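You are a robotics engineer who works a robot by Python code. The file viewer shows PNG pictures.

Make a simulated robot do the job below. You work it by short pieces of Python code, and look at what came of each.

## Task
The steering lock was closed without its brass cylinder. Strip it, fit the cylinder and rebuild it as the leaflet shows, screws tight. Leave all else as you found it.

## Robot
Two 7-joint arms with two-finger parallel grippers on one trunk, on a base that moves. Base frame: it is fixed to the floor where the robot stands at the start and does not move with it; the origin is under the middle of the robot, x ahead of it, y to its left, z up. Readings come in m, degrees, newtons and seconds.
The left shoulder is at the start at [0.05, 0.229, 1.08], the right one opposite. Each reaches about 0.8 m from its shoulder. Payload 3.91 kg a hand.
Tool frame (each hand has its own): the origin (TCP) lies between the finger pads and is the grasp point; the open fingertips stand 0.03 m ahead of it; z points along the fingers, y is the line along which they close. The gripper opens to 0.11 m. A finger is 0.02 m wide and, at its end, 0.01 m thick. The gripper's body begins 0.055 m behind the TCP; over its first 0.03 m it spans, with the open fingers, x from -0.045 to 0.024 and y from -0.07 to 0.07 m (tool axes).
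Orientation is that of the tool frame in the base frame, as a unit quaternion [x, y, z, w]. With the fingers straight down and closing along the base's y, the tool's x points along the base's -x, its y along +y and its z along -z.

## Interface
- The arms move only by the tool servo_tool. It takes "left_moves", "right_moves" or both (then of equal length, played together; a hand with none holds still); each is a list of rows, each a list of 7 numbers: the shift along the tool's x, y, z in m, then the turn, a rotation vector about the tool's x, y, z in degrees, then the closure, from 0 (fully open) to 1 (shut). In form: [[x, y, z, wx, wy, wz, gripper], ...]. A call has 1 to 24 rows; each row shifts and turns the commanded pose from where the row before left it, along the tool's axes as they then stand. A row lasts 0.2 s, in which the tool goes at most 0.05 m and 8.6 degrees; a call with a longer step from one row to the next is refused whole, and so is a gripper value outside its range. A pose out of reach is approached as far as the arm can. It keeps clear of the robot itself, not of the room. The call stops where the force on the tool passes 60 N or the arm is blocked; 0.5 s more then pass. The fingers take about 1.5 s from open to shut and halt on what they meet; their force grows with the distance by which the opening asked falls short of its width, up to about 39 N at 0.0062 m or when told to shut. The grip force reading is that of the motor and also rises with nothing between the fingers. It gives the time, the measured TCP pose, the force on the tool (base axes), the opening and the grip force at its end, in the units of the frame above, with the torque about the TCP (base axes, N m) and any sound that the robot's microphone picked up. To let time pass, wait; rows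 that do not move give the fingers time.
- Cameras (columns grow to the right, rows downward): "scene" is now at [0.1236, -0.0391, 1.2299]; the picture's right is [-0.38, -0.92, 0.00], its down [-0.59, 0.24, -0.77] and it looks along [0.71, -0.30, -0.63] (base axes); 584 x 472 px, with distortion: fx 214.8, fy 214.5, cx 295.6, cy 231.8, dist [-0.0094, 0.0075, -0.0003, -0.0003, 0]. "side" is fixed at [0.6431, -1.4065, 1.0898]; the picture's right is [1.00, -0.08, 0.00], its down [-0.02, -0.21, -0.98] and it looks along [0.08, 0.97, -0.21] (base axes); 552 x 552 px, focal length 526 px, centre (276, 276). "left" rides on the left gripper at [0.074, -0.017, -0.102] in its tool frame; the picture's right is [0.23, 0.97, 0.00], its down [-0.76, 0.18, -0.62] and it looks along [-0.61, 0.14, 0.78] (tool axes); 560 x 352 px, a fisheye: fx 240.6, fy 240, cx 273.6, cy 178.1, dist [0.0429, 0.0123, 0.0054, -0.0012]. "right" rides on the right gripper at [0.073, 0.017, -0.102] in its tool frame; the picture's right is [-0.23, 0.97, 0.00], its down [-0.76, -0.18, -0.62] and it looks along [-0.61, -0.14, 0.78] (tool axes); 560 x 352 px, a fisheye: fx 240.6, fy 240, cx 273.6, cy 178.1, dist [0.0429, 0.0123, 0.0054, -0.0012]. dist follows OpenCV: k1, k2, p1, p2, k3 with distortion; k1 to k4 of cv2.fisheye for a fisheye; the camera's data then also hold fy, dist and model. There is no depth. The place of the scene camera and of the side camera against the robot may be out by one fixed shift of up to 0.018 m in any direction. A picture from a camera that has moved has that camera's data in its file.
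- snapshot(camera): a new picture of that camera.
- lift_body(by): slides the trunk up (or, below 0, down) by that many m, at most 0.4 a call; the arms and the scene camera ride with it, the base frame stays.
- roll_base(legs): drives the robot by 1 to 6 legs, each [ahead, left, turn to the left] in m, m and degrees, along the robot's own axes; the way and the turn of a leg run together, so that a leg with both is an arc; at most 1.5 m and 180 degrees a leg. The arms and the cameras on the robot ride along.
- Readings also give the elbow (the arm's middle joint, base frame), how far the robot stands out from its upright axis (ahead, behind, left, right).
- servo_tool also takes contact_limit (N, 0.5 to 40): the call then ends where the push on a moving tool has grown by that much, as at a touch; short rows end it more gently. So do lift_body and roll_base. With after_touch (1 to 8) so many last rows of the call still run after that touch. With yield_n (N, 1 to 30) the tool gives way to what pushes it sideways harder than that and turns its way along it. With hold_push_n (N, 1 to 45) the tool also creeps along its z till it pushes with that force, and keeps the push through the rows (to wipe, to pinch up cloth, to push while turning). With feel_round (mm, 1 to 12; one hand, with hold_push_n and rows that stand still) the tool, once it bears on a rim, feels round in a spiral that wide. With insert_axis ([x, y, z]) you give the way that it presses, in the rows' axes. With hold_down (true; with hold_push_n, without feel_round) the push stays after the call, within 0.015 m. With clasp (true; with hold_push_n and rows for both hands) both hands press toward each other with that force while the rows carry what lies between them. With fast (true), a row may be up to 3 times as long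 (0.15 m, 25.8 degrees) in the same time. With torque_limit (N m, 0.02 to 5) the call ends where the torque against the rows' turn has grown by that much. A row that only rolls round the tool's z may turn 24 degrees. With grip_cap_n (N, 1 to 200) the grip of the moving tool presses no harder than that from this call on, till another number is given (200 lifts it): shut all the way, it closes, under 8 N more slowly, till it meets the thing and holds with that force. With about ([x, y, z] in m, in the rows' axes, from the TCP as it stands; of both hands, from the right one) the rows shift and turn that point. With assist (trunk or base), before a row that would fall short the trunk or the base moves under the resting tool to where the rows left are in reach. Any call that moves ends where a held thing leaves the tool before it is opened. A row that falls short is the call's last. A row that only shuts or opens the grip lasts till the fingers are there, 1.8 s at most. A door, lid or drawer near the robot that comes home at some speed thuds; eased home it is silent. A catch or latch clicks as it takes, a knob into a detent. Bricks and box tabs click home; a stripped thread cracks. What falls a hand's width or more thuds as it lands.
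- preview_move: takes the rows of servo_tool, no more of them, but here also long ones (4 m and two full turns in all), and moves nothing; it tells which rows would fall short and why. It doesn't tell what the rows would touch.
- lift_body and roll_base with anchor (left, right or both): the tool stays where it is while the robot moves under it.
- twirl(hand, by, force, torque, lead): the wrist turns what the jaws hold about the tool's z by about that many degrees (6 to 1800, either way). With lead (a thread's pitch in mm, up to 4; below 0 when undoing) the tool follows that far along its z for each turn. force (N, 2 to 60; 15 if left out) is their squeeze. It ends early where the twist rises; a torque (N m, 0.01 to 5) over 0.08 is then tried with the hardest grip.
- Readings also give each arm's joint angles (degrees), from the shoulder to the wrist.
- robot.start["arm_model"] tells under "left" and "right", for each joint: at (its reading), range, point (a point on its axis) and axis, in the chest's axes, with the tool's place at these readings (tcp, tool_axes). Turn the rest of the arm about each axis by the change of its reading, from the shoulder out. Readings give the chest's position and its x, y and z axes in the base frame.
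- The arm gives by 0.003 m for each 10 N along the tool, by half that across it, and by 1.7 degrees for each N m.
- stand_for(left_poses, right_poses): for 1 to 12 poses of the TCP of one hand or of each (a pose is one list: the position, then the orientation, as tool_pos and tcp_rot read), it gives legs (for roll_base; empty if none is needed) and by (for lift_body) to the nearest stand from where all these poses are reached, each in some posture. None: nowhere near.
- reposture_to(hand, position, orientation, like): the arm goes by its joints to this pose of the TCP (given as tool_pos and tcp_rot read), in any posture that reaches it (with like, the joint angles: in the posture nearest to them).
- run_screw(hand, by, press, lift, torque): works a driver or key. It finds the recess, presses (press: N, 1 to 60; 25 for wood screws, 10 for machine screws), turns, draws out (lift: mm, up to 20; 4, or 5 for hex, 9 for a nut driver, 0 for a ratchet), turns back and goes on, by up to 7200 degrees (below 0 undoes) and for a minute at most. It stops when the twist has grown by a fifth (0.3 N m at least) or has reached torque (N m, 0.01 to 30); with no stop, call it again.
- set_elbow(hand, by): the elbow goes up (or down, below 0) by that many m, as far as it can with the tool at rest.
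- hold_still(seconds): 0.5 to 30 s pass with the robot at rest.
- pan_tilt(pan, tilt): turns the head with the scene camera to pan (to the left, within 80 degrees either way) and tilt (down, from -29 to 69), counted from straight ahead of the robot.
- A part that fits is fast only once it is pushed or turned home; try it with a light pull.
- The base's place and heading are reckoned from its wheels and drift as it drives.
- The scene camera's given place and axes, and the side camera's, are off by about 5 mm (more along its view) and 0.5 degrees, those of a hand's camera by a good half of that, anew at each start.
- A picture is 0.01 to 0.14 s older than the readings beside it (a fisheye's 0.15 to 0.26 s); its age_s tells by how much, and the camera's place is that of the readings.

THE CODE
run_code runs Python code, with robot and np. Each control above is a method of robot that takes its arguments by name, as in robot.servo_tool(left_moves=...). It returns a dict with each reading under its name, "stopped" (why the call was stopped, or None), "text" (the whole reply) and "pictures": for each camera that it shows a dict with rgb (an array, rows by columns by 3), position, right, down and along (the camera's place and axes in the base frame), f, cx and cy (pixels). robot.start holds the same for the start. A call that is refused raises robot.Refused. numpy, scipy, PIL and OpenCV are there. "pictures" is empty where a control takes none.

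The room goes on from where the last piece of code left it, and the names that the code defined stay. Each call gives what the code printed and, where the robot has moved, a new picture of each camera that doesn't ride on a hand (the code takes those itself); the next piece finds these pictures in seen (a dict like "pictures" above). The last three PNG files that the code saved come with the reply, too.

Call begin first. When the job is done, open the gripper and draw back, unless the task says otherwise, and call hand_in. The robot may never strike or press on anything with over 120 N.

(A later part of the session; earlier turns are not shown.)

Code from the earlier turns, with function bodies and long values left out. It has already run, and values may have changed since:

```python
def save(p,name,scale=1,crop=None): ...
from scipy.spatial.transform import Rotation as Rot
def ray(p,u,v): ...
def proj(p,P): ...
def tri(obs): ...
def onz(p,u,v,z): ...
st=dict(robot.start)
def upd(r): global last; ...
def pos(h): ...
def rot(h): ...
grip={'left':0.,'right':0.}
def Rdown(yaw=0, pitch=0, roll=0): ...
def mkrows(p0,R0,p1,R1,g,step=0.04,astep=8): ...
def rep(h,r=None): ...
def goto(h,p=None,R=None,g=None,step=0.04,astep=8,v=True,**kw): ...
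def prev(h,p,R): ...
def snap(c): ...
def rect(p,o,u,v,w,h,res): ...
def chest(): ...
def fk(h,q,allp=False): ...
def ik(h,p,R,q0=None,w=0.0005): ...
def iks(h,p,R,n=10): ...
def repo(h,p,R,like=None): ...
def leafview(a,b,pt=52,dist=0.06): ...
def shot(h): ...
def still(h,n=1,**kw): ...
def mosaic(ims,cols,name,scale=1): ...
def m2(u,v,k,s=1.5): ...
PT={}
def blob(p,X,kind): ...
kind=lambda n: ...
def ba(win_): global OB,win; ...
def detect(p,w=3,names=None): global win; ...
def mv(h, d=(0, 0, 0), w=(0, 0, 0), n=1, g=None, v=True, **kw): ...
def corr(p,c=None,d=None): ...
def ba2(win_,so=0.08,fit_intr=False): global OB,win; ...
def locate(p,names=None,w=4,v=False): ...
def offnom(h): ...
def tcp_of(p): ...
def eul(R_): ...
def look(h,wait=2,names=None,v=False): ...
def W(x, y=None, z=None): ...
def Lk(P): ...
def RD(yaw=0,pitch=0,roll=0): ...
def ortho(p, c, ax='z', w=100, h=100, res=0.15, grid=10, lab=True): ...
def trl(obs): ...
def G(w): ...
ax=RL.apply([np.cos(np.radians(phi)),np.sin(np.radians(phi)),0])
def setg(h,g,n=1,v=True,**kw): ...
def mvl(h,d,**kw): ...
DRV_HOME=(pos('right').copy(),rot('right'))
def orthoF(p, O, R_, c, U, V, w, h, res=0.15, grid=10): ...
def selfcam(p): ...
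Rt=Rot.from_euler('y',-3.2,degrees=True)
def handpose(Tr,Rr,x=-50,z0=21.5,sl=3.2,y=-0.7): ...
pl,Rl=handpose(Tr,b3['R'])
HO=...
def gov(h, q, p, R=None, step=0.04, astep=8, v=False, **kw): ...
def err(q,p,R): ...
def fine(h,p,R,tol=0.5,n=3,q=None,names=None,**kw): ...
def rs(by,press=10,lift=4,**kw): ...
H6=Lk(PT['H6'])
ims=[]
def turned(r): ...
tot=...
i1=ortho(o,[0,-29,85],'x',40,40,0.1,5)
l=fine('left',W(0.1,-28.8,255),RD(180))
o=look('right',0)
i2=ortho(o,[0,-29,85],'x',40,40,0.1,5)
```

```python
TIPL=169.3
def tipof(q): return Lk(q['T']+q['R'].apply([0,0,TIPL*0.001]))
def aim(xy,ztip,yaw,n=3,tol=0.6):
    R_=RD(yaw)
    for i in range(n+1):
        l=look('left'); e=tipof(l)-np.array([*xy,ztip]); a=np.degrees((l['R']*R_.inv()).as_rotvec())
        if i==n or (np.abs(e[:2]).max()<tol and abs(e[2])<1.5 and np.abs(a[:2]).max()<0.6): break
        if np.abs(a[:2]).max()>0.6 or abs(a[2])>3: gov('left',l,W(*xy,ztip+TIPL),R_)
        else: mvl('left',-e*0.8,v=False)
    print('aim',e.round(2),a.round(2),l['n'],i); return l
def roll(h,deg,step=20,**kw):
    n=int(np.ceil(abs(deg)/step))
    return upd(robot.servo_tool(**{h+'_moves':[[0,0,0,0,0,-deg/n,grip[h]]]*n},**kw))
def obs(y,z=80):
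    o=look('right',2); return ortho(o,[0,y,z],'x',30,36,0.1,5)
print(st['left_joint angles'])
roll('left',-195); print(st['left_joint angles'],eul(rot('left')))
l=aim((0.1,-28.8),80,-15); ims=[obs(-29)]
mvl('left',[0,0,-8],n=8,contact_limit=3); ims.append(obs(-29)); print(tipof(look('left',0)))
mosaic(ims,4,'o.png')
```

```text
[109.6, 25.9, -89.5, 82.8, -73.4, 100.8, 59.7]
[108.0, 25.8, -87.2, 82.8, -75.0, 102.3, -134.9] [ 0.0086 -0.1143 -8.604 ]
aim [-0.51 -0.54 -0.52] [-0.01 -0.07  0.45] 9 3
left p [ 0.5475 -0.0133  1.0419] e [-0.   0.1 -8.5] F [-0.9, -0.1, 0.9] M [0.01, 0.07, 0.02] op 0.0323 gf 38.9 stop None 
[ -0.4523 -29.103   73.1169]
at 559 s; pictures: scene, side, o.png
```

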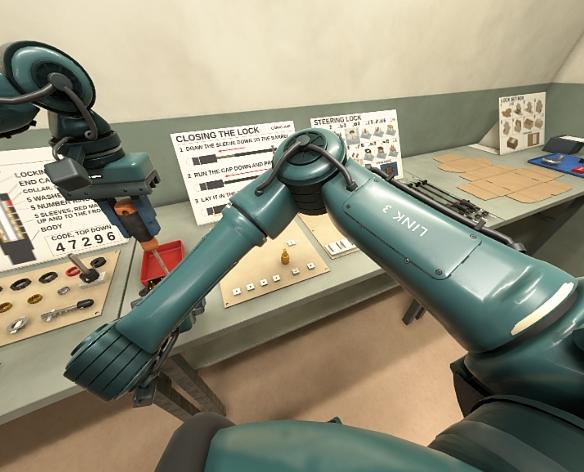

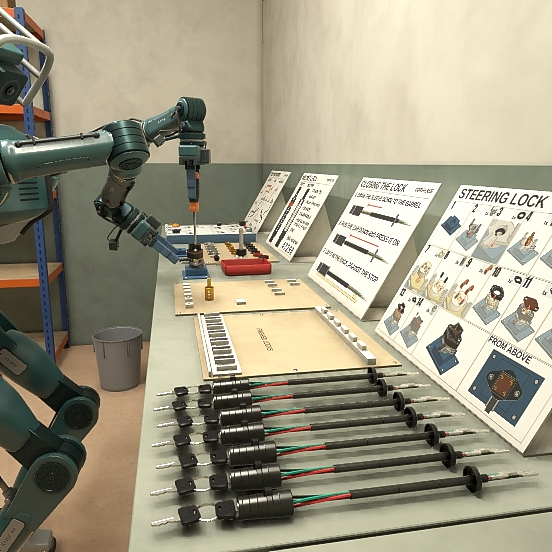

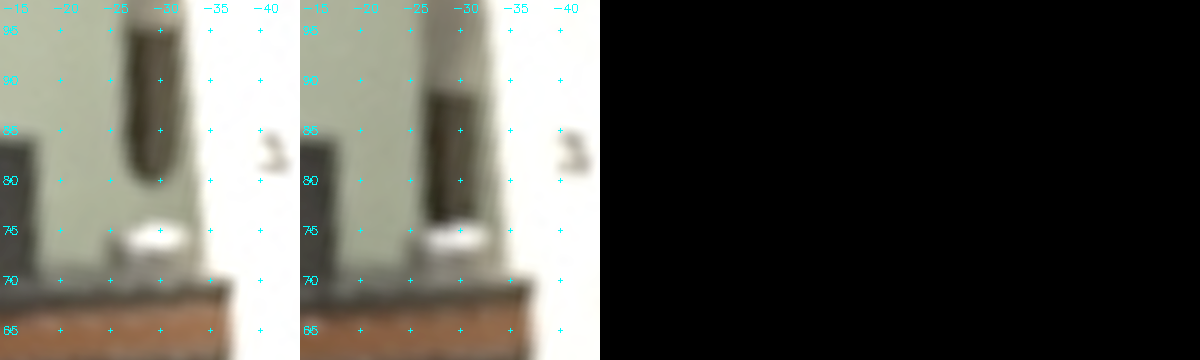

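```python
r=roll('left',285,15,hold_push_n=6); rep('left'); print(st['left_joint angles'])
ims=[obs(-29)]; print(tipof(look('left',0)))
mvl('left',[0,0,8],n=3); ims.append(obs(-29)); print(tipof(look('left',0)))
mosaic(ims,2,'o.png')
```

```text
left p [ 0.546  -0.0152  1.0414] e [  0.3  -0.  -83.4] F [0.4, -0.5, 4.8] M [-0.05, 0.02, -0.03] op 0.0323 gf 39.1 stop None 
[120.8, 24.5, -108.3, 84.4, -62.2, 88.4, 146.3]
[ -0.194  -30.7475  71.797 ]
left p [ 0.5473 -0.0129  1.0452] e [  0.2  -0.  -83.5] F [-1.0, 0.3, -0.1] M [0.0, 0.02, 0.01] op 0.0323 gf 39.1 stop None 
[ -0.0149 -29.3033  77.0199]
at 565 s; pictures: scene, side, o.png
```

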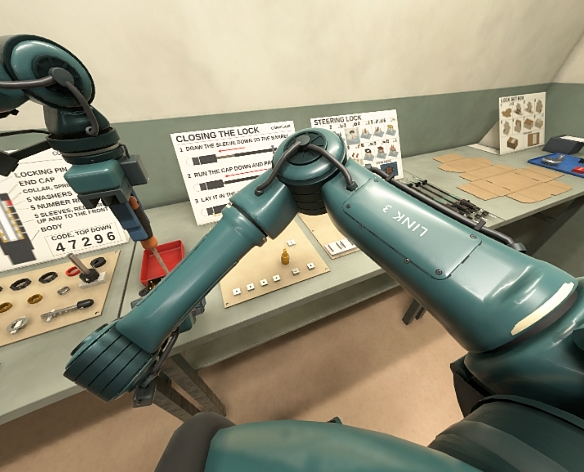

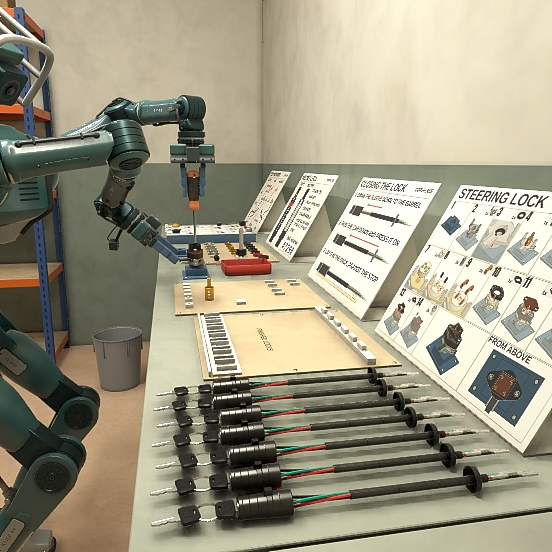

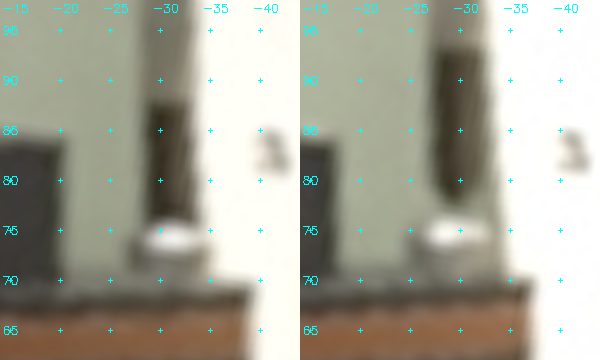

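```python
def ustroke(xy,ztop,push=4):
    mvl('left',[0,0,3],v=False)
    roll('left',-285,24)
    l=aim(xy,ztop+3.5,-15)
    r=mvl('left',[0,0,-8],n=8,contact_limit=2.5,v=False); t1=tipof(look('left',1))
    if np.hypot(*(t1[:2]-xy))>1.8 or t1[2]>ztop-0.5: print('not in',t1); mvl('left',[0,0,6],v=False); return False
    r=roll('left',285,15,hold_push_n=push); t2=tipof(look('left',1)); F=st['left_force']
    mvl('left',[0,0,8],n=4,v=False); print('in',t1.round(1),'end',t2.round(1),F,r['stopped']); return r['stopped'] is None
ims=[];zt=76.7
for i in range(3):
    ok=ustroke(np.array([0.1,-28.8]),zt); ims.append(obs(-29)); zt+=0.65
    if not ok: break
mosaic(ims,3,'o.png')
```

```text
aim [0.08 0.41 0.84] [0.09 0.03 0.39] 9 0
in [ -0.4 -29.1  73.9] end [ -0.  -28.7  73. ] [0.1, 0.3, 3.2] None
aim [-0.13  0.27  0.62] [-0.28  0.03  0.19] 9 1
in [ -0.6 -29.1  74.3] end [ -0.  -28.9  72.9] [-0.4, -0.6, 3.8] None
aim [-0.19 -0.55  1.19] [ 0.07 -0.23  0.6 ] 9 0
in [ -0.5 -28.9  75. ] end [  0.1 -29.1  73.4] [0.4, 0.7, 3.0] None
at 603 s; pictures: scene, side, o.png
```

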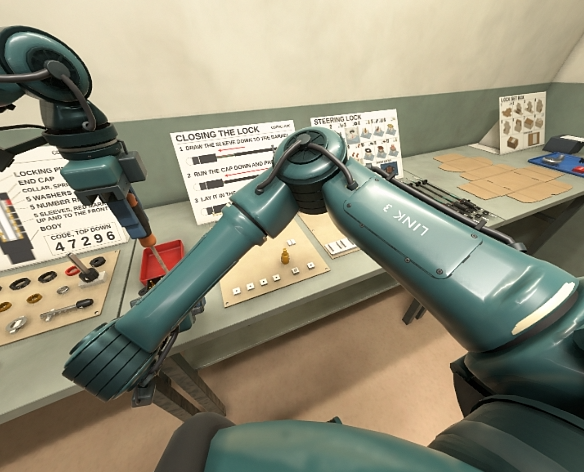

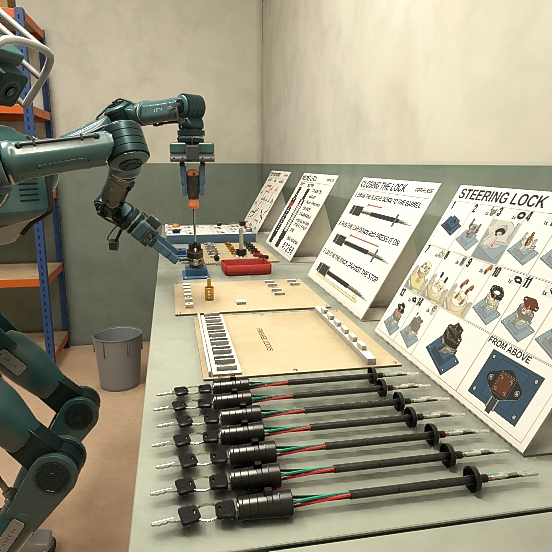

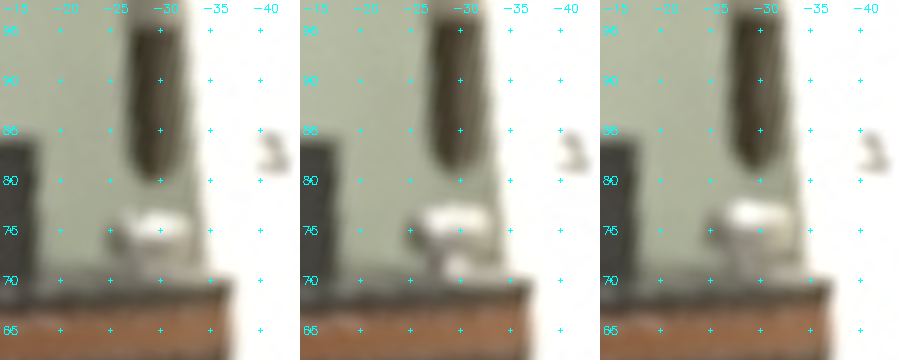

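```python
ims=[];zt=78.2
for i in range(3):
    ok=ustroke(np.array([0.1,-28.8]),zt); ims.append(obs(-29)); zt+=0.55
    if not ok: break
mosaic(ims,3,'o.png')
```

```text
aim [-0.09 -0.48  0.13] [ 0.06 -0.06  0.46] 9 1
in [ -0.4 -29.2  75.5] end [ -0.2 -29.6  74.2] [0.4, -0.7, 2.9] None
aim [-0.12 -0.09 -0.18] [-0.12 -0.1   0.58] 9 1
in [ -0.2 -29.2  76.2] end [  0.  -29.1  75.2] [1.1, -0.6, 3.1] None
aim [-0.33 -0.45  1.14] [ 0.2  -0.05  0.18] 9 1
in [ -0.3 -29.2  76.5] end [ -0.2 -28.4  75.7] [0.5, 0.6, 4.5] None
at 644 s; pictures: scene, side, o.png
```

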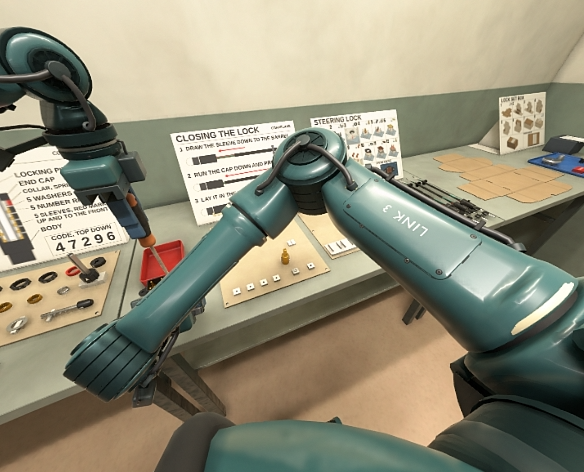

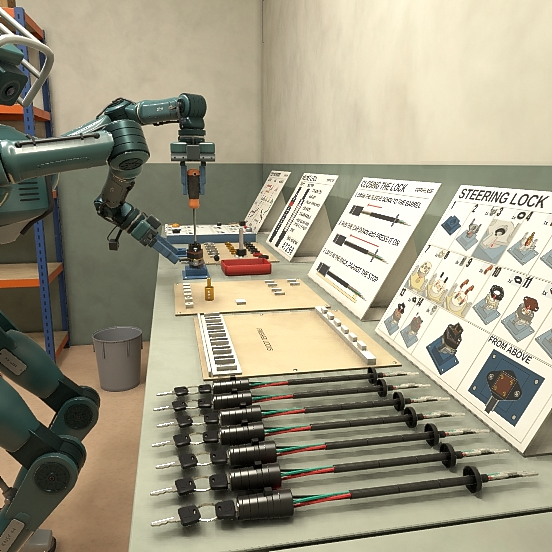

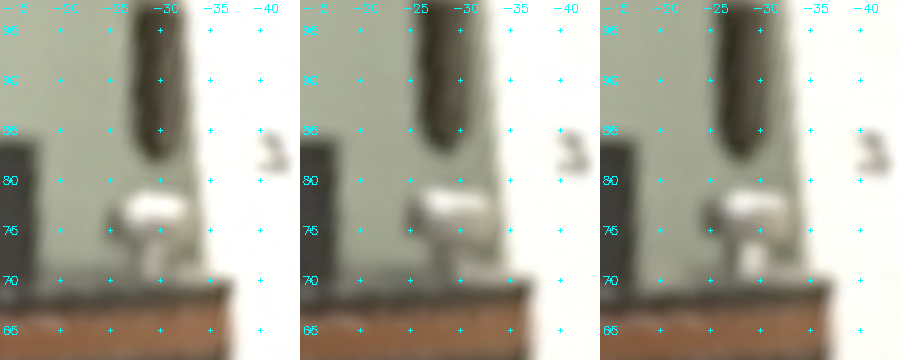

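```python
ustroke(np.array([0.1,-28.8]),79.4); i0=obs(-29)
mv('left',[0,0,0.06],n=2,v=False)
goto('left',W(-10,240,330),RD(200),v=False)
goto('right',W(-90,-30,130),RD(-10,35),v=False)
goto('right',W(-10,-30,160),RD(-70,5),v=False)
goto('right',W(0,-30,125),RD(-90),g=G(20)); still('right',4)
q=fine('right',W(0.3,-30,113),RD(-90),tol=0.6)
gam=1
mosaic([i0,ortho(q,[0,-29,78],'z',40,40,0.08,5)],2,'o.png')
```

```text
aim [ 0.02  0.12 -0.23] [-0.06 -0.2   0.48] 9 1
in [ -0.2 -29.1  75.7] end [ -0.4 -28.7  74.8] [0.2, 0.2, 3.4] None
right p [ 0.5492 -0.0134  0.9247] e [  0.2  -0.4 -84.2] F [-0.2, 0.1, -0.5] M [0.02, 0.03, -0.02] op 0.0899 gf 0.1 stop None 
right fine err [-0.73 -0.05  0.74] [ 0.03  0.08 -0.25] n 3 it 3
at 672 s; pictures: scene, side, o.png
```

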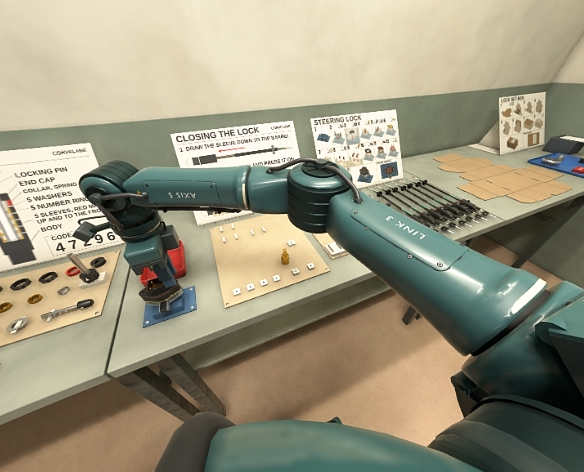

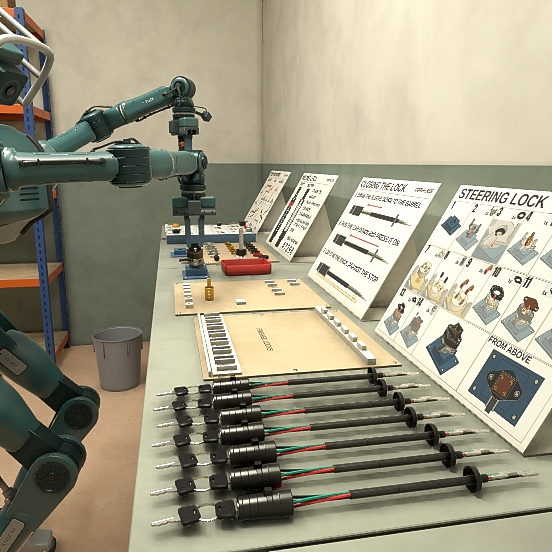

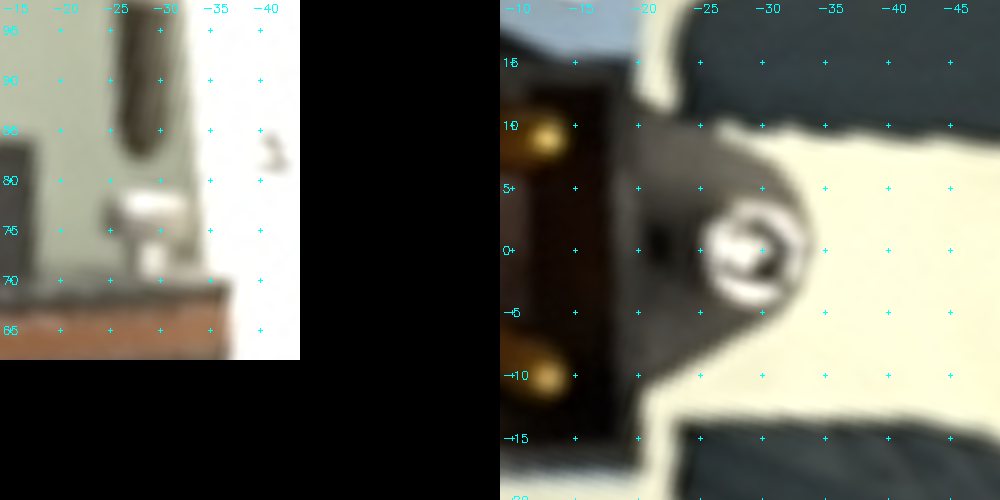

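```python
e=np.array([0.2,-30,103.5])-Lk(q['T'])
mvl('right',e,n=5,contact_limit=3); q=look('right'); print(Lk(q['T']))
setg('right',1.0,2,grip_cap_n=15); q0=look('right'); rep('right'); print(Lk(q0['T']))
r=mvl('right',[0,0,4],n=4,contact_limit=2.5); q=look('right',3); print(st['right_mean force'],Lk(q['T']))
mosaic([ortho(x,[0,-10,70],'z',90,60,0.12,5) for x in(q0,q)],2,'o.png')
```

```text
right p [ 0.5479 -0.0143  0.9037] e [ -0.1   0.1 -84.2] F [-1.1, 0.4, 0.1] M [0.0, -0.02, 0.03] op 0.0208 gf 0.1 stop None 
[  0.4407 -30.3192 104.0298]
right p [ 0.5479 -0.0141  0.9039] e [ -0.1  -0.1 -84.2] F [0.5, -0.1, -0.7] M [0.0, -0.02, -0.02] op 0.0082 gf 13.9 stop None 
right p [ 0.5479 -0.0141  0.9039] e [ -0.1  -0.1 -84.2] F [-0.4, 0.9, -0.1] M [0.01, -0.02, 0.0] op 0.0082 gf 13.9 stop None 
[  0.4707 -30.2711 103.9402]
right p [ 0.5478 -0.0146  0.9074] e [ -0.1   0.1 -84.1] F [-0.7, 0.1, 0.0] M [0.03, 0.0, 0.0] op 0.0082 gf 14.6 stop None 
[0.04, -0.13, 0.25] [  0.2467 -30.3988 107.3448]
at 678 s; pictures: scene, side, o.png
```

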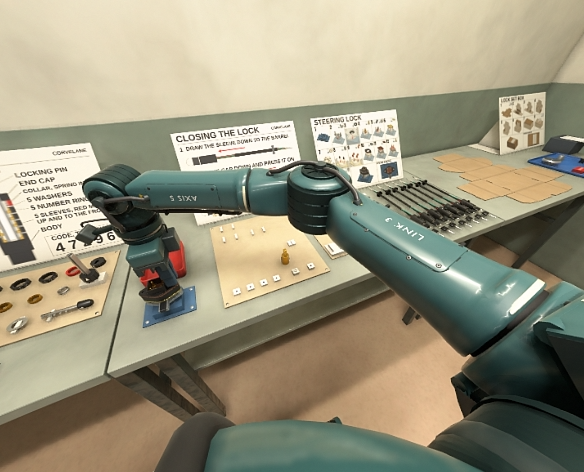

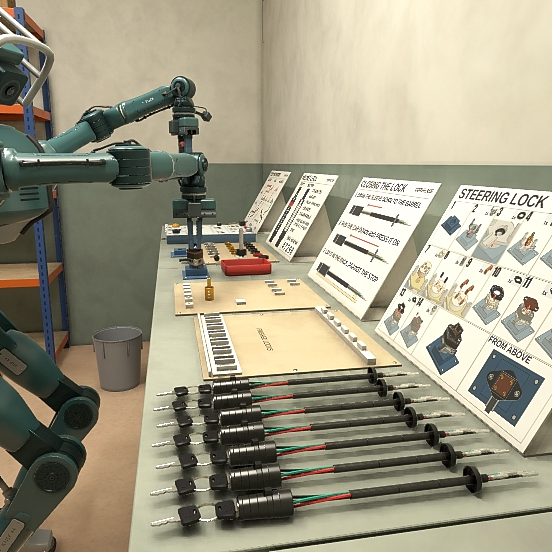

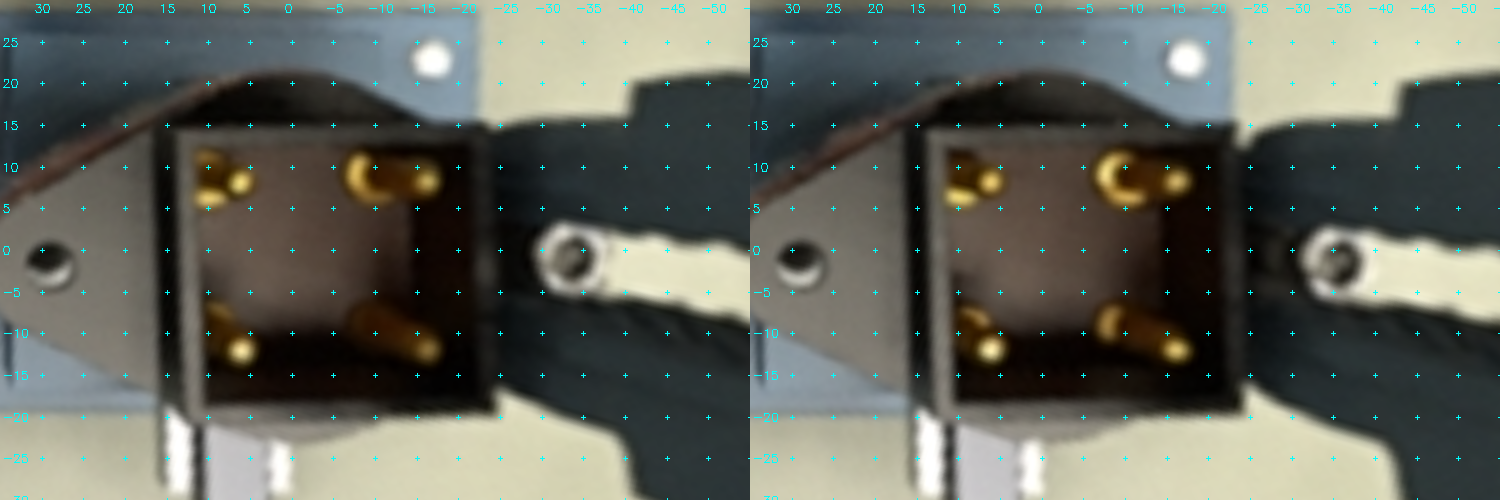

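```python
mvl('right',[0,0,8],n=4,v=False); mvl('right',[0,0,25],n=2,v=False)
goto('right',W(-30,-340,130),RD(-90),v=False)
goto('right',W(H6[0]+0.4,H6[1]-1.2,66),RD(-90))
q=fine('right',W(H6[0]+0.4,H6[1]-1.2,62),RD(-90),tol=0.4,n=3,names=['H4','H6'])
print(detect(q,2).keys())
i1=ortho(q,[-30,-325,12.9],'z',90,50,0.1,5)
mvl('right',[0,0,-11],n=6,v=False); q=look('right',names=['H4']); print(Lk(q['T']),Lk(pos('right')))
mosaic([i1,ortho(q,[-30,-325,12.9],'z',90,50,0.1,5)],1,'o.png')
```

```text
right p [ 0.5527 -0.3385  0.8678] e [ -0.   -0.5 -84.2] F [-0.5, 0.1, 0.0] M [0.0, 0.0, 0.0] op 0.0082 gf 14.2 stop None 
right fine err [ 0.68 -0.84 -0.26] [ 0.37  0.4  -0.17] n 1 it 3
dict_keys(['H6'])
[ -30.437  -352.6755   51.1361] [ -30.2063 -350.4684   51.5   ]
at 688 s; pictures: scene, side, o.png
```

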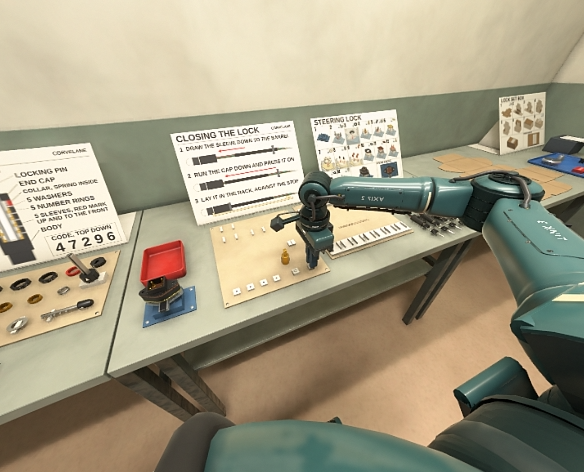

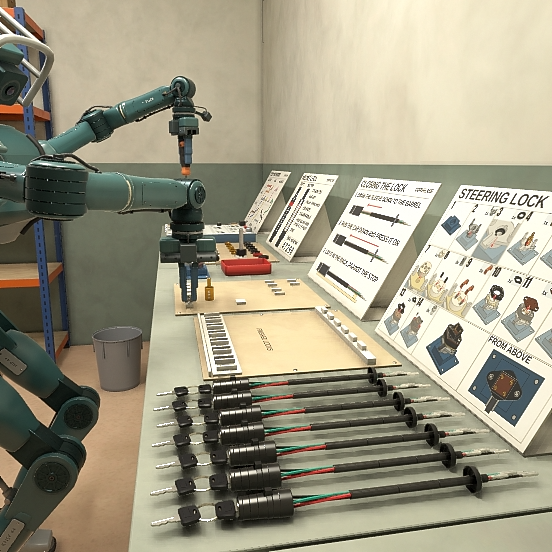

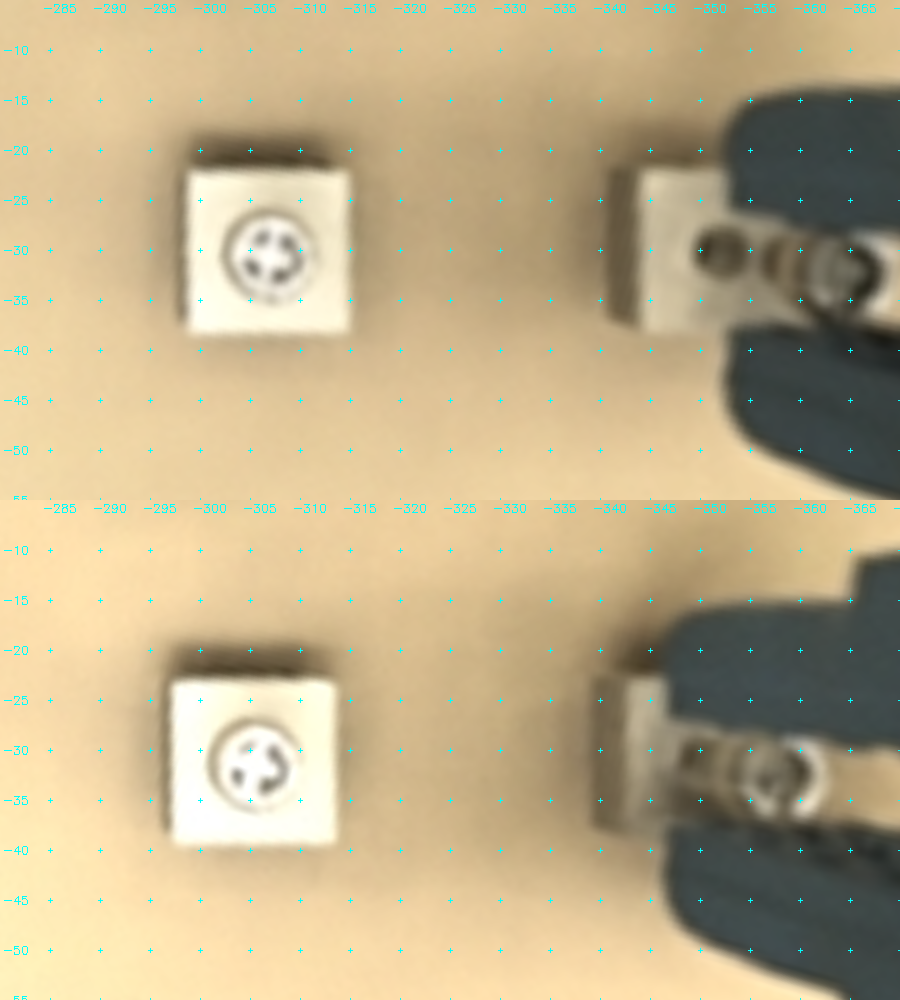

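```python
def blockfix(q,c=(-30,-306.6,12.9)):
    global gam; g0=gam; gam=1
    im=ortho(q,c,'z',26,26,0.1,0).astype(float); gam=g0
    b=im[...,2]; inner=np.median(np.r_[b[60:75,60:200].ravel(),b[185:200,60:200].ravel()]); outer=np.median(b[235:,100:160])
    m=b>(inner+outer)/2
    rows=np.where(m[:,70:190].mean(1)>0.4)[0]; cols=np.where(m[70:190].mean(0)>0.4)[0]
    dx=-((rows.min()+rows.max())/2-130)*0.1; dy=-((cols.min()+cols.max())/2-130)*0.1
    return Lk(q['T'])-np.array([dx,dy,0]),(np.ptp(rows)*0.1,np.ptp(cols)*0.1)
print(blockfix(q))
tg=np.array([H6[0]+0.4,H6[1]-1.2,50.5])
for i in range(3):
    e=tg-blockfix(q)[0]; print(e)
    if np.abs(e[:2]).max()<0.4: break
    mvl('right',[e[0],e[1],0],v=False); q=look('right',names=['H4'])
r=mvl('right',[0,0,-7],n=10,contact_limit=2)
q2=look('right',3,names=['H4']); print(blockfix(q2),Lk(pos('right')),st['right_mean force'])
mosaic([x['rgb'][90:180,230:330] for x in(q,q2)],2,'r.png',6)
```

```text
(array([ -29.087 , -353.9755,   51.1361]), (np.float64(16.1), np.float64(16.0)))
[-0.6087  1.0455 -0.6361]
[-0.0384 -0.2905 -0.7495]
right p [ 0.5519 -0.3363  0.843 ] e [ -0.2   0.3 -84.2] F [0.1, 0.4, 0.6] M [0.0, -0.02, -0.03] op 0.0082 gf 14.7 stop None 
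(array([ -29.1165, -352.4751,   45.0044]), (np.float64(16.0), np.float64(15.9))) [ -29.6307 -350.7305   43.    ] [-0.09, -0.13, 1.65]
at 692 s; pictures: scene, side, r.png
```

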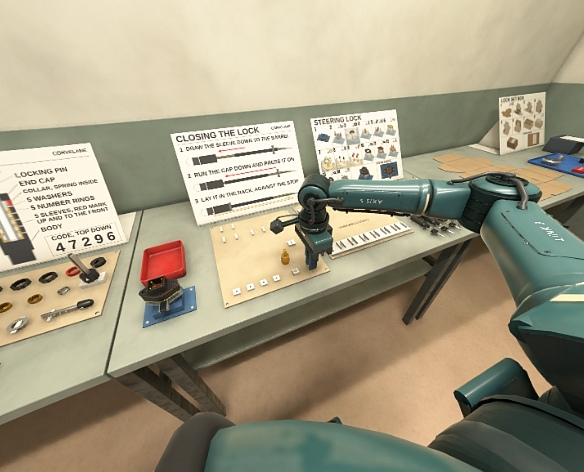

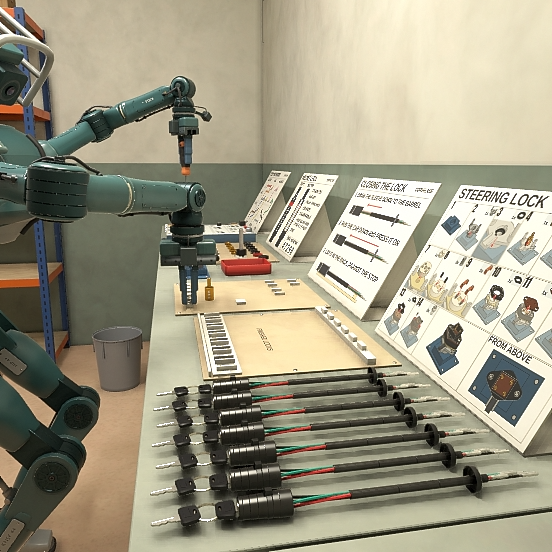

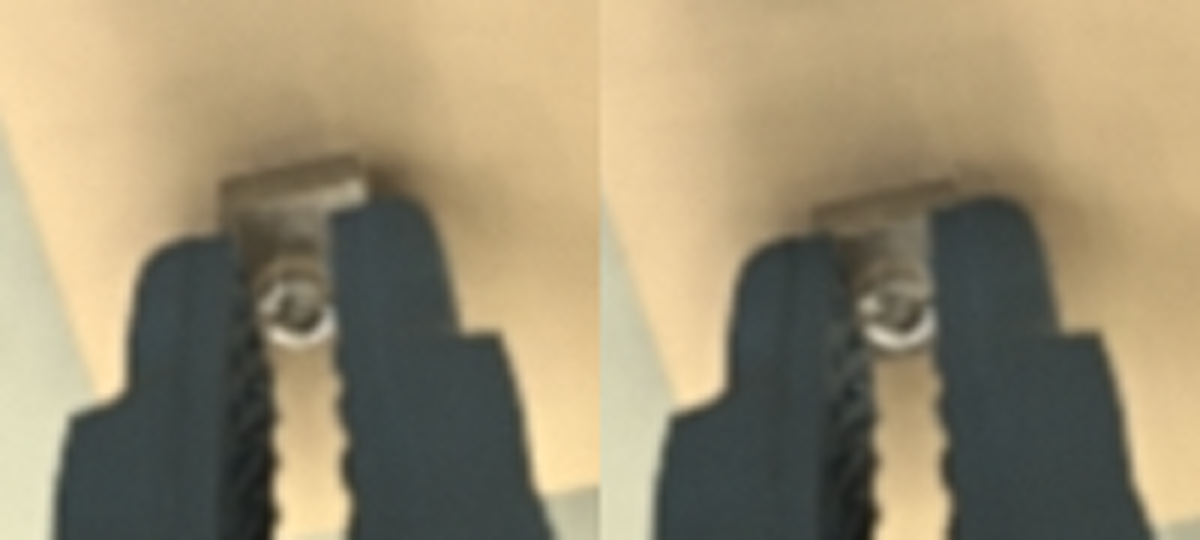

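```python
setg('right',G(18),2,v=False)
mvl('right',[0,0,25],n=3,v=False)
q=look('right',names=['H4']); i0=ortho(q,[-30,-330,17],'z',80,40,0.1,5); PT6=PT.pop('H6')
mvl('right',[0,0,80],n=3,v=False)
goto('right',W(10,-330,280),RD(-170),g=G(56),grip_cap_n=200)
goto('left',W(-20,140,320),RD(130,-30),v=False)
goto('left',HO[0]+[0,0,0.03]-0.08*ax,HO[1],v=False)
goto('left',HO[0],HO[1]); print(st['left_joint angles'])
goto('right',HO[2]+[0,0,0.06],HO[3]); print(st['right_joint angles'])
a=look('left'); b=look('right',0)
print(a['T']-HO[0],pos('left')-HO[0],b['T']-HO[2],pos('right')-HO[2],a['n'],b['n'])
save(i0,'o.png'); mosaic([a,b],2,'m.png',1.6)
```

```text
right p [ 0.5894 -0.3113  1.079 ] e [   0.1    0.5 -164. ] F [-0.2, -0.4, 0.1] M [0.02, -0.02, 0.01] op 0.056 gf 0.1 stop None 
left p [ 0.5474 -0.0907  1.0117] e [ -1.   86.6 120.5] F [-0.3, 0.0, -0.9] M [0.03, 0.0, -0.02] op 0.0324 gf 39.2 stop None 
[80.5, 51.5, -90.4, 116.2, -47.6, -1.6, -51.2]
right p [ 0.5713 -0.1333  1.0909] e [  0.2  -0.1 121.2] F [0.5, 0.0, -0.2] M [0.05, 0.02, 0.01] op 0.056 gf 0.1 stop None 
[117.8, 8.1, -97.8, 64.3, -63.4, 98.8, 120.4]
[ 0.0015  0.0007 -0.0013] [ 0.0015 -0.0003  0.0001] [-0.0009 -0.0021  0.0606] [-0.0002 -0.0007  0.0604] 0 5
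at 707 s; pictures: scene, side, o.png, m.png
```

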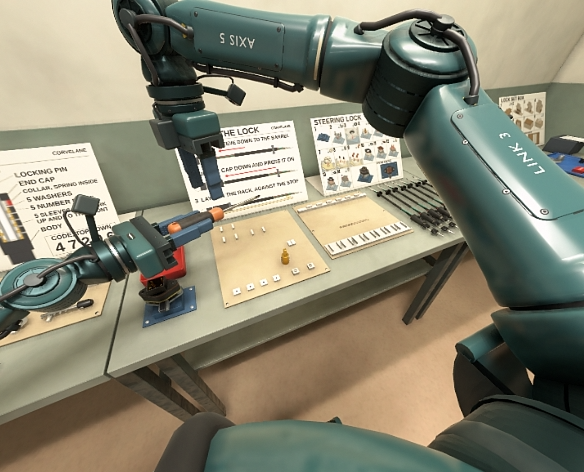

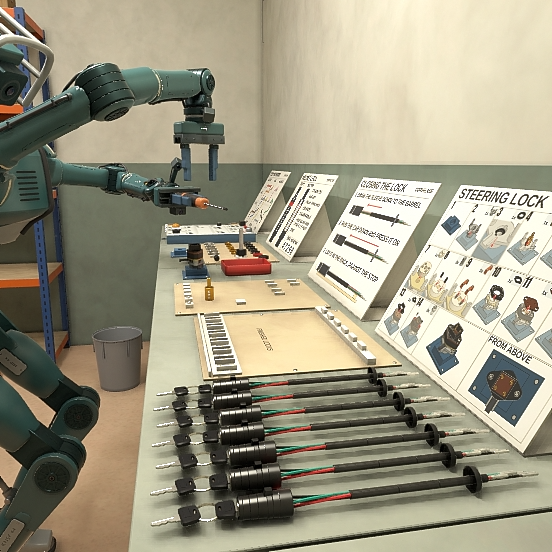

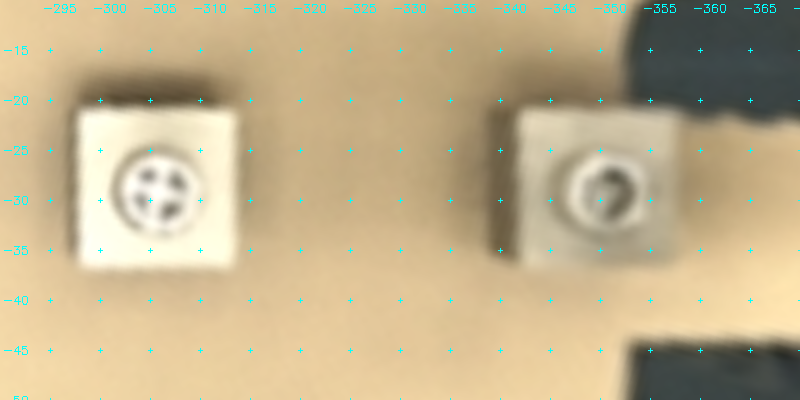

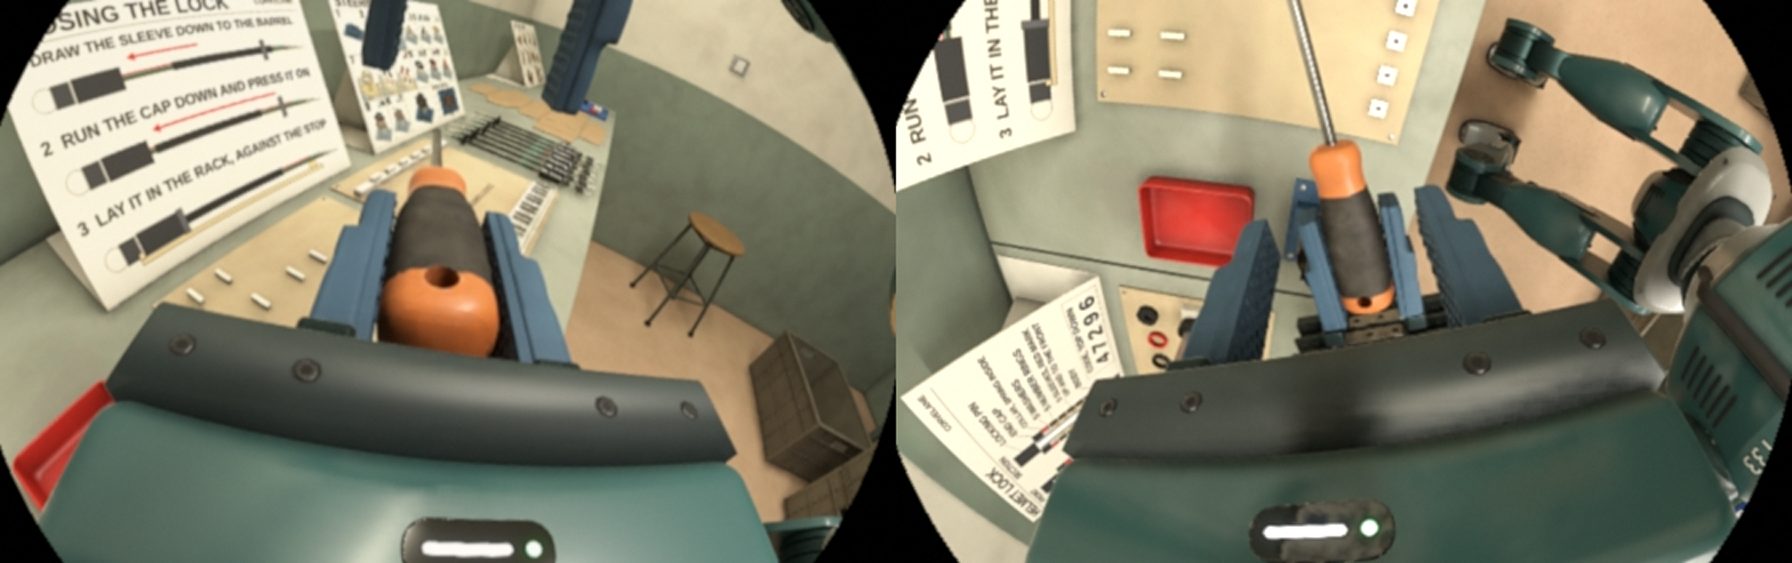

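```python
r=mv('right',HO[2]+[0.0012,0,0]-(b['T']+pos('right'))/2,n=6,contact_limit=3)
assert not r['stopped']
setg('right',G(32),v=False); setg('right',1.0,2); rep('left')
setg('left',G(62),2); rep('right')
mv('left',-0.11*Rl.apply([0,0,1]),n=4,v=False)
q=look('right'); i1=orthoF(selfcam(q),np.array([0,0,0.0215]),Rt,[10,0,0],[-1,0,0],[0,1,0],160,60,0.15,5)
goto('right',W(10,-300,230),RD(-190),v=False)
goto('right',W(-40,-520,200),RD(-100),v=False)
goto('right',DRV_HOME[0]+[0,0,0.04],DRV_HOME[1],v=False)
goto('right',DRV_HOME[0]+[0,0,0.012],DRV_HOME[1])
r=mv('right',[0,0,-0.014],n=10,contact_limit=2.5); print(pos('right')-DRV_HOME[0])
save(i1,'o.png')
```

```text
right p [ 0.5731 -0.1337  1.0301] e [  0.2  -0.1 121.2] F [-0.2, 0.2, 0.4] M [-0.02, 0.0, 0.0] op 0.056 gf 0.0 stop None 
right p [ 0.5731 -0.1338  1.03  ] e [  0.3  -0.1 121.2] F [-0.4, -1.6, -0.2] M [0.01, 0.04, -0.02] op 0.0259 gf 38.7 stop None 
left p [ 0.5474 -0.0903  1.0118] e [ -1.5  86.5 120. ] F [1.3, 0.5, -0.6] M [0.04, 0.06, 0.06] op 0.0324 gf 39.1 stop None 
left p [ 0.5459 -0.091   1.0116] e [ -1.5  86.5 120. ] F [0.4, -0.1, 0.0] M [0.05, 0.0, 0.01] op 0.0625 gf 0.2 stop None 
right p [ 0.5733 -0.1338  1.0296] e [  0.2  -0.1 121.2] F [0.3, 0.6, 1.0] M [-0.02, 0.02, 0.02] op 0.0259 gf 39.1 stop None 
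right p [ 0.5431 -0.5764  0.8441] e [ -0.1  -0.1 -83.8] F [0.1, 0.6, 0.8] M [-0.01, 0.0, -0.03] op 0.0259 gf 38.9 stop None 
right p [ 0.5419 -0.577   0.8334] e [  0.1  -0.2 -83.8] F [-0.4, -0.7, 0.2] M [0.02, 0.01, -0.04] op 0.0259 gf 39.3 stop stopped in row 9 (right hand): the force on the tool changed by as much as was asked; the commanded pose now lies on the row's line, as far along as the tool got 
[-0.0003  0.     -0.0002]
at 722 s; pictures: scene, side, o.png
```

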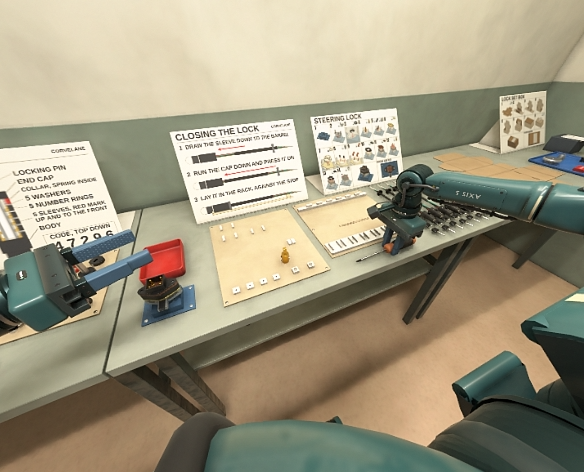

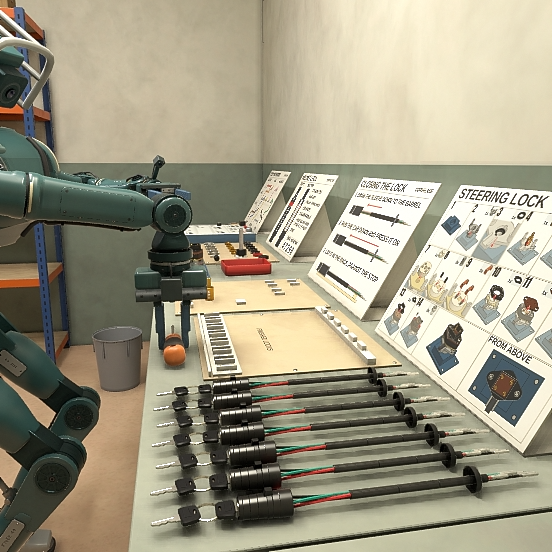

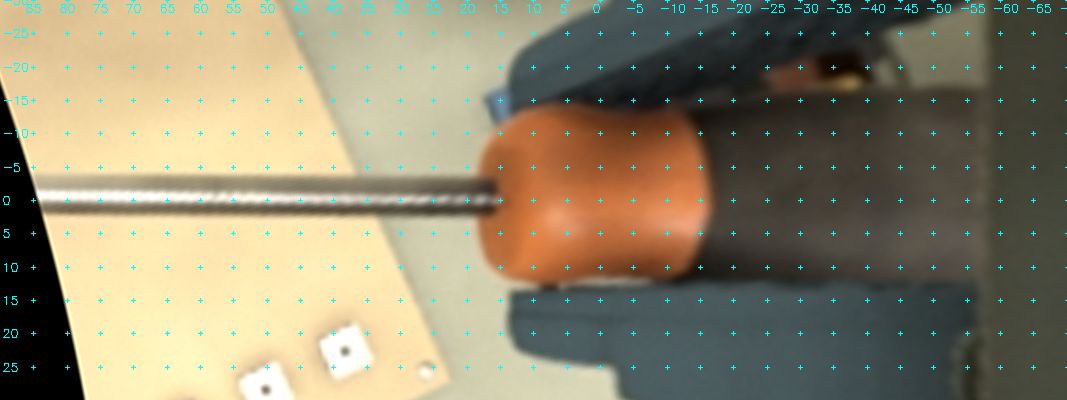

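```python
setg('right',G(31),v=False); setg('right',G(46),2,v=False)
mvl('right',[0,0,60],n=4,v=False); q=look('right')
save(ortho(q,[-63,-560,13],'z',200,60,0.25,10),'o.png')
goto('right',W(-40,-480,150),RD(-90),v=False)
for yw,pt in[(0,48),(-25,48),(-50,48)]:
    d=Rot.from_euler('z',yw,degrees=True).apply([-100,0,0])
    print(yw); iks('left',W(d[0],d[1],72),RD(yw,pt),5)
print(st['left_joint angles'])
for y in(-171,-261): print(ik('right',W(179,y,42),RD(0)))
```

```text
0
[  95.   39. -117.  142. -152.   89.  -67.] elbow [0.332 0.273 1.095]
-25
[  55.   69.  -74.  142. -150.   59. -121.] elbow [0.18  0.361 1.011]
-50
[ 123.   72. -145.  128. -105.   18. -170.] elbow [0.171 0.368 1.125]
[   7.   36.    1.  127. -116.   81.  161.] elbow [0.131 0.254 0.832]
[53.5, 71.7, -59.7, 126.3, -37.1, 13.7, -64.5]
(array([  85.1658,  -13.5211,  -86.6516,    7.6816,  -95.4817,   80.1686, -159.4008]), np.float64(0.021623799142274535), np.float64(5.794402308884177))
(array([  85.3179,   -5.6149,  -86.7833,    7.8236,  -94.5001,   82.9152, -167.2117]), np.float64(0.011046167951525864), np.float64(2.983367512372153))
at 727 s; pictures: scene, side, o.png
```

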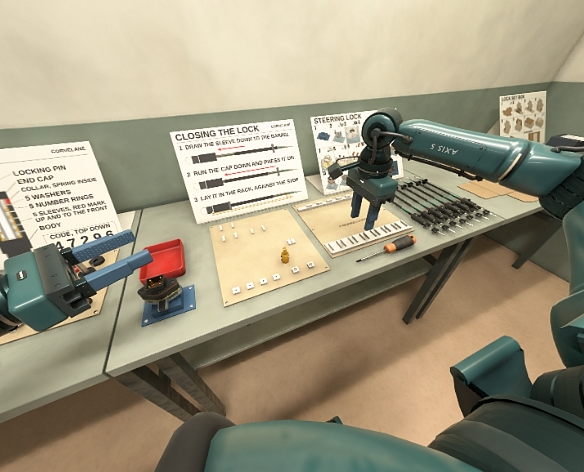

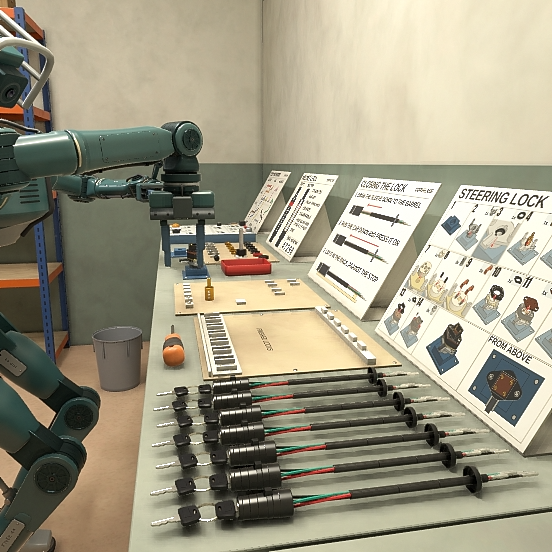

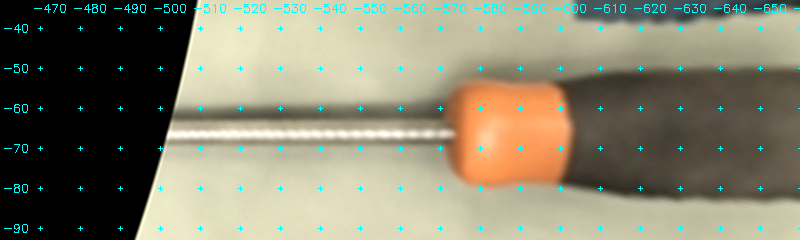

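```python
OBS=(W(-82,12,80),RD(-8,42))
print(ik('left',OBS[0],OBS[1],[95,39,-117,130,-140,89,-67]))
goto('left',W(-60,120,230),RD(90,-30),g=0.0,v=False)
goto('left',W(-60,90,190),RD(20,0)); print(st['left_joint angles'])
goto('left',W(-85,30,140),RD(-5,30)); print(st['left_joint angles'])
goto('left',*OBS); print(st['left_joint angles'])
a=look('left',v=True)
goto('right',W(16,-300,120),RD(-90,-28),g=0.0); c1=look('right')
goto('right',W(10,-296,95),RD(-20,0),v=False);
goto('right',W(-15,-296,70),RD(0,25)); c2=look('right'); print(c1['n'],c2['n'],Lk(c1['position']),Lk(c2['position']))
gam=0.9
save(a,'l.png',2)
mosaic([ortho(c1,[16,-296,51],'z',50,50,0.08,5),ortho(c2,[16,-296,27],'x',50,60,0.08,5)],2,'o.png')
```

```text
(array([  85.4782,   51.1687, -100.0442,  139.6251, -144.5518,   79.8563,  -91.437 ]), np.float64(2.9004546579498803e-05), np.float64(0.009541420813492877))
left p [0.4761 0.0988 0.9881] e [ 0.2 -0.1 26. ] F [0.7, -0.3, 0.3] M [0.02, 0.03, 0.02] op 0.1098 gf 0.0 stop None 
[95.8, 51.1, -78.8, 107.7, -81.8, 104.1, -101.3]
left p [0.4561 0.0358 0.9407] e [  0.1 -30.4   1. ] F [-0.2, -0.3, 0.1] M [0.0, -0.02, 0.04] op 0.1098 gf 0.1 stop None 
[89.6, 52.5, -83.5, 135.8, -115.5, 88.6, -101.6]
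left p [0.4612 0.0188 0.8799] e [ -0.2 -41.7  -1.6] F [0.6, 0.5, 0.0] M [-0.02, 0.01, -0.01] op 0.1098 gf 0.0 stop None 
[78.8, 51.4, -92.8, 139.4, -144.8, 82.5, -95.0]
{'FR': [-0.1, 0.0], 'FL': [-0.1, 0.1], 'BR': [-0.0, -0.2], 'BL': [0.2, -0.1], 'H1': [0.1, -0.1]} [-0.23 -0.27 -0.92  0.01  0.03 -0.  ]
right p [ 0.5918 -0.28    0.9213] e [  0.   27.8 -84.1] F [0.1, -0.1, 0.3] M [-0.01, 0.01, 0.05] op 0.1097 gf 0.1 stop None 
right p [ 0.5597 -0.279   0.8707] e [ -0.1 -25.5   6.1] F [-0.4, -0.5, -0.5] M [0.03, 0.01, 0.01] op 0.1097 gf 0.0 stop None 
4 5 [  30.8875 -284.1091  245.9284] [-126.3342 -284.4683  131.2984]
at 740 s; pictures: scene, side, l.png, o.png
```

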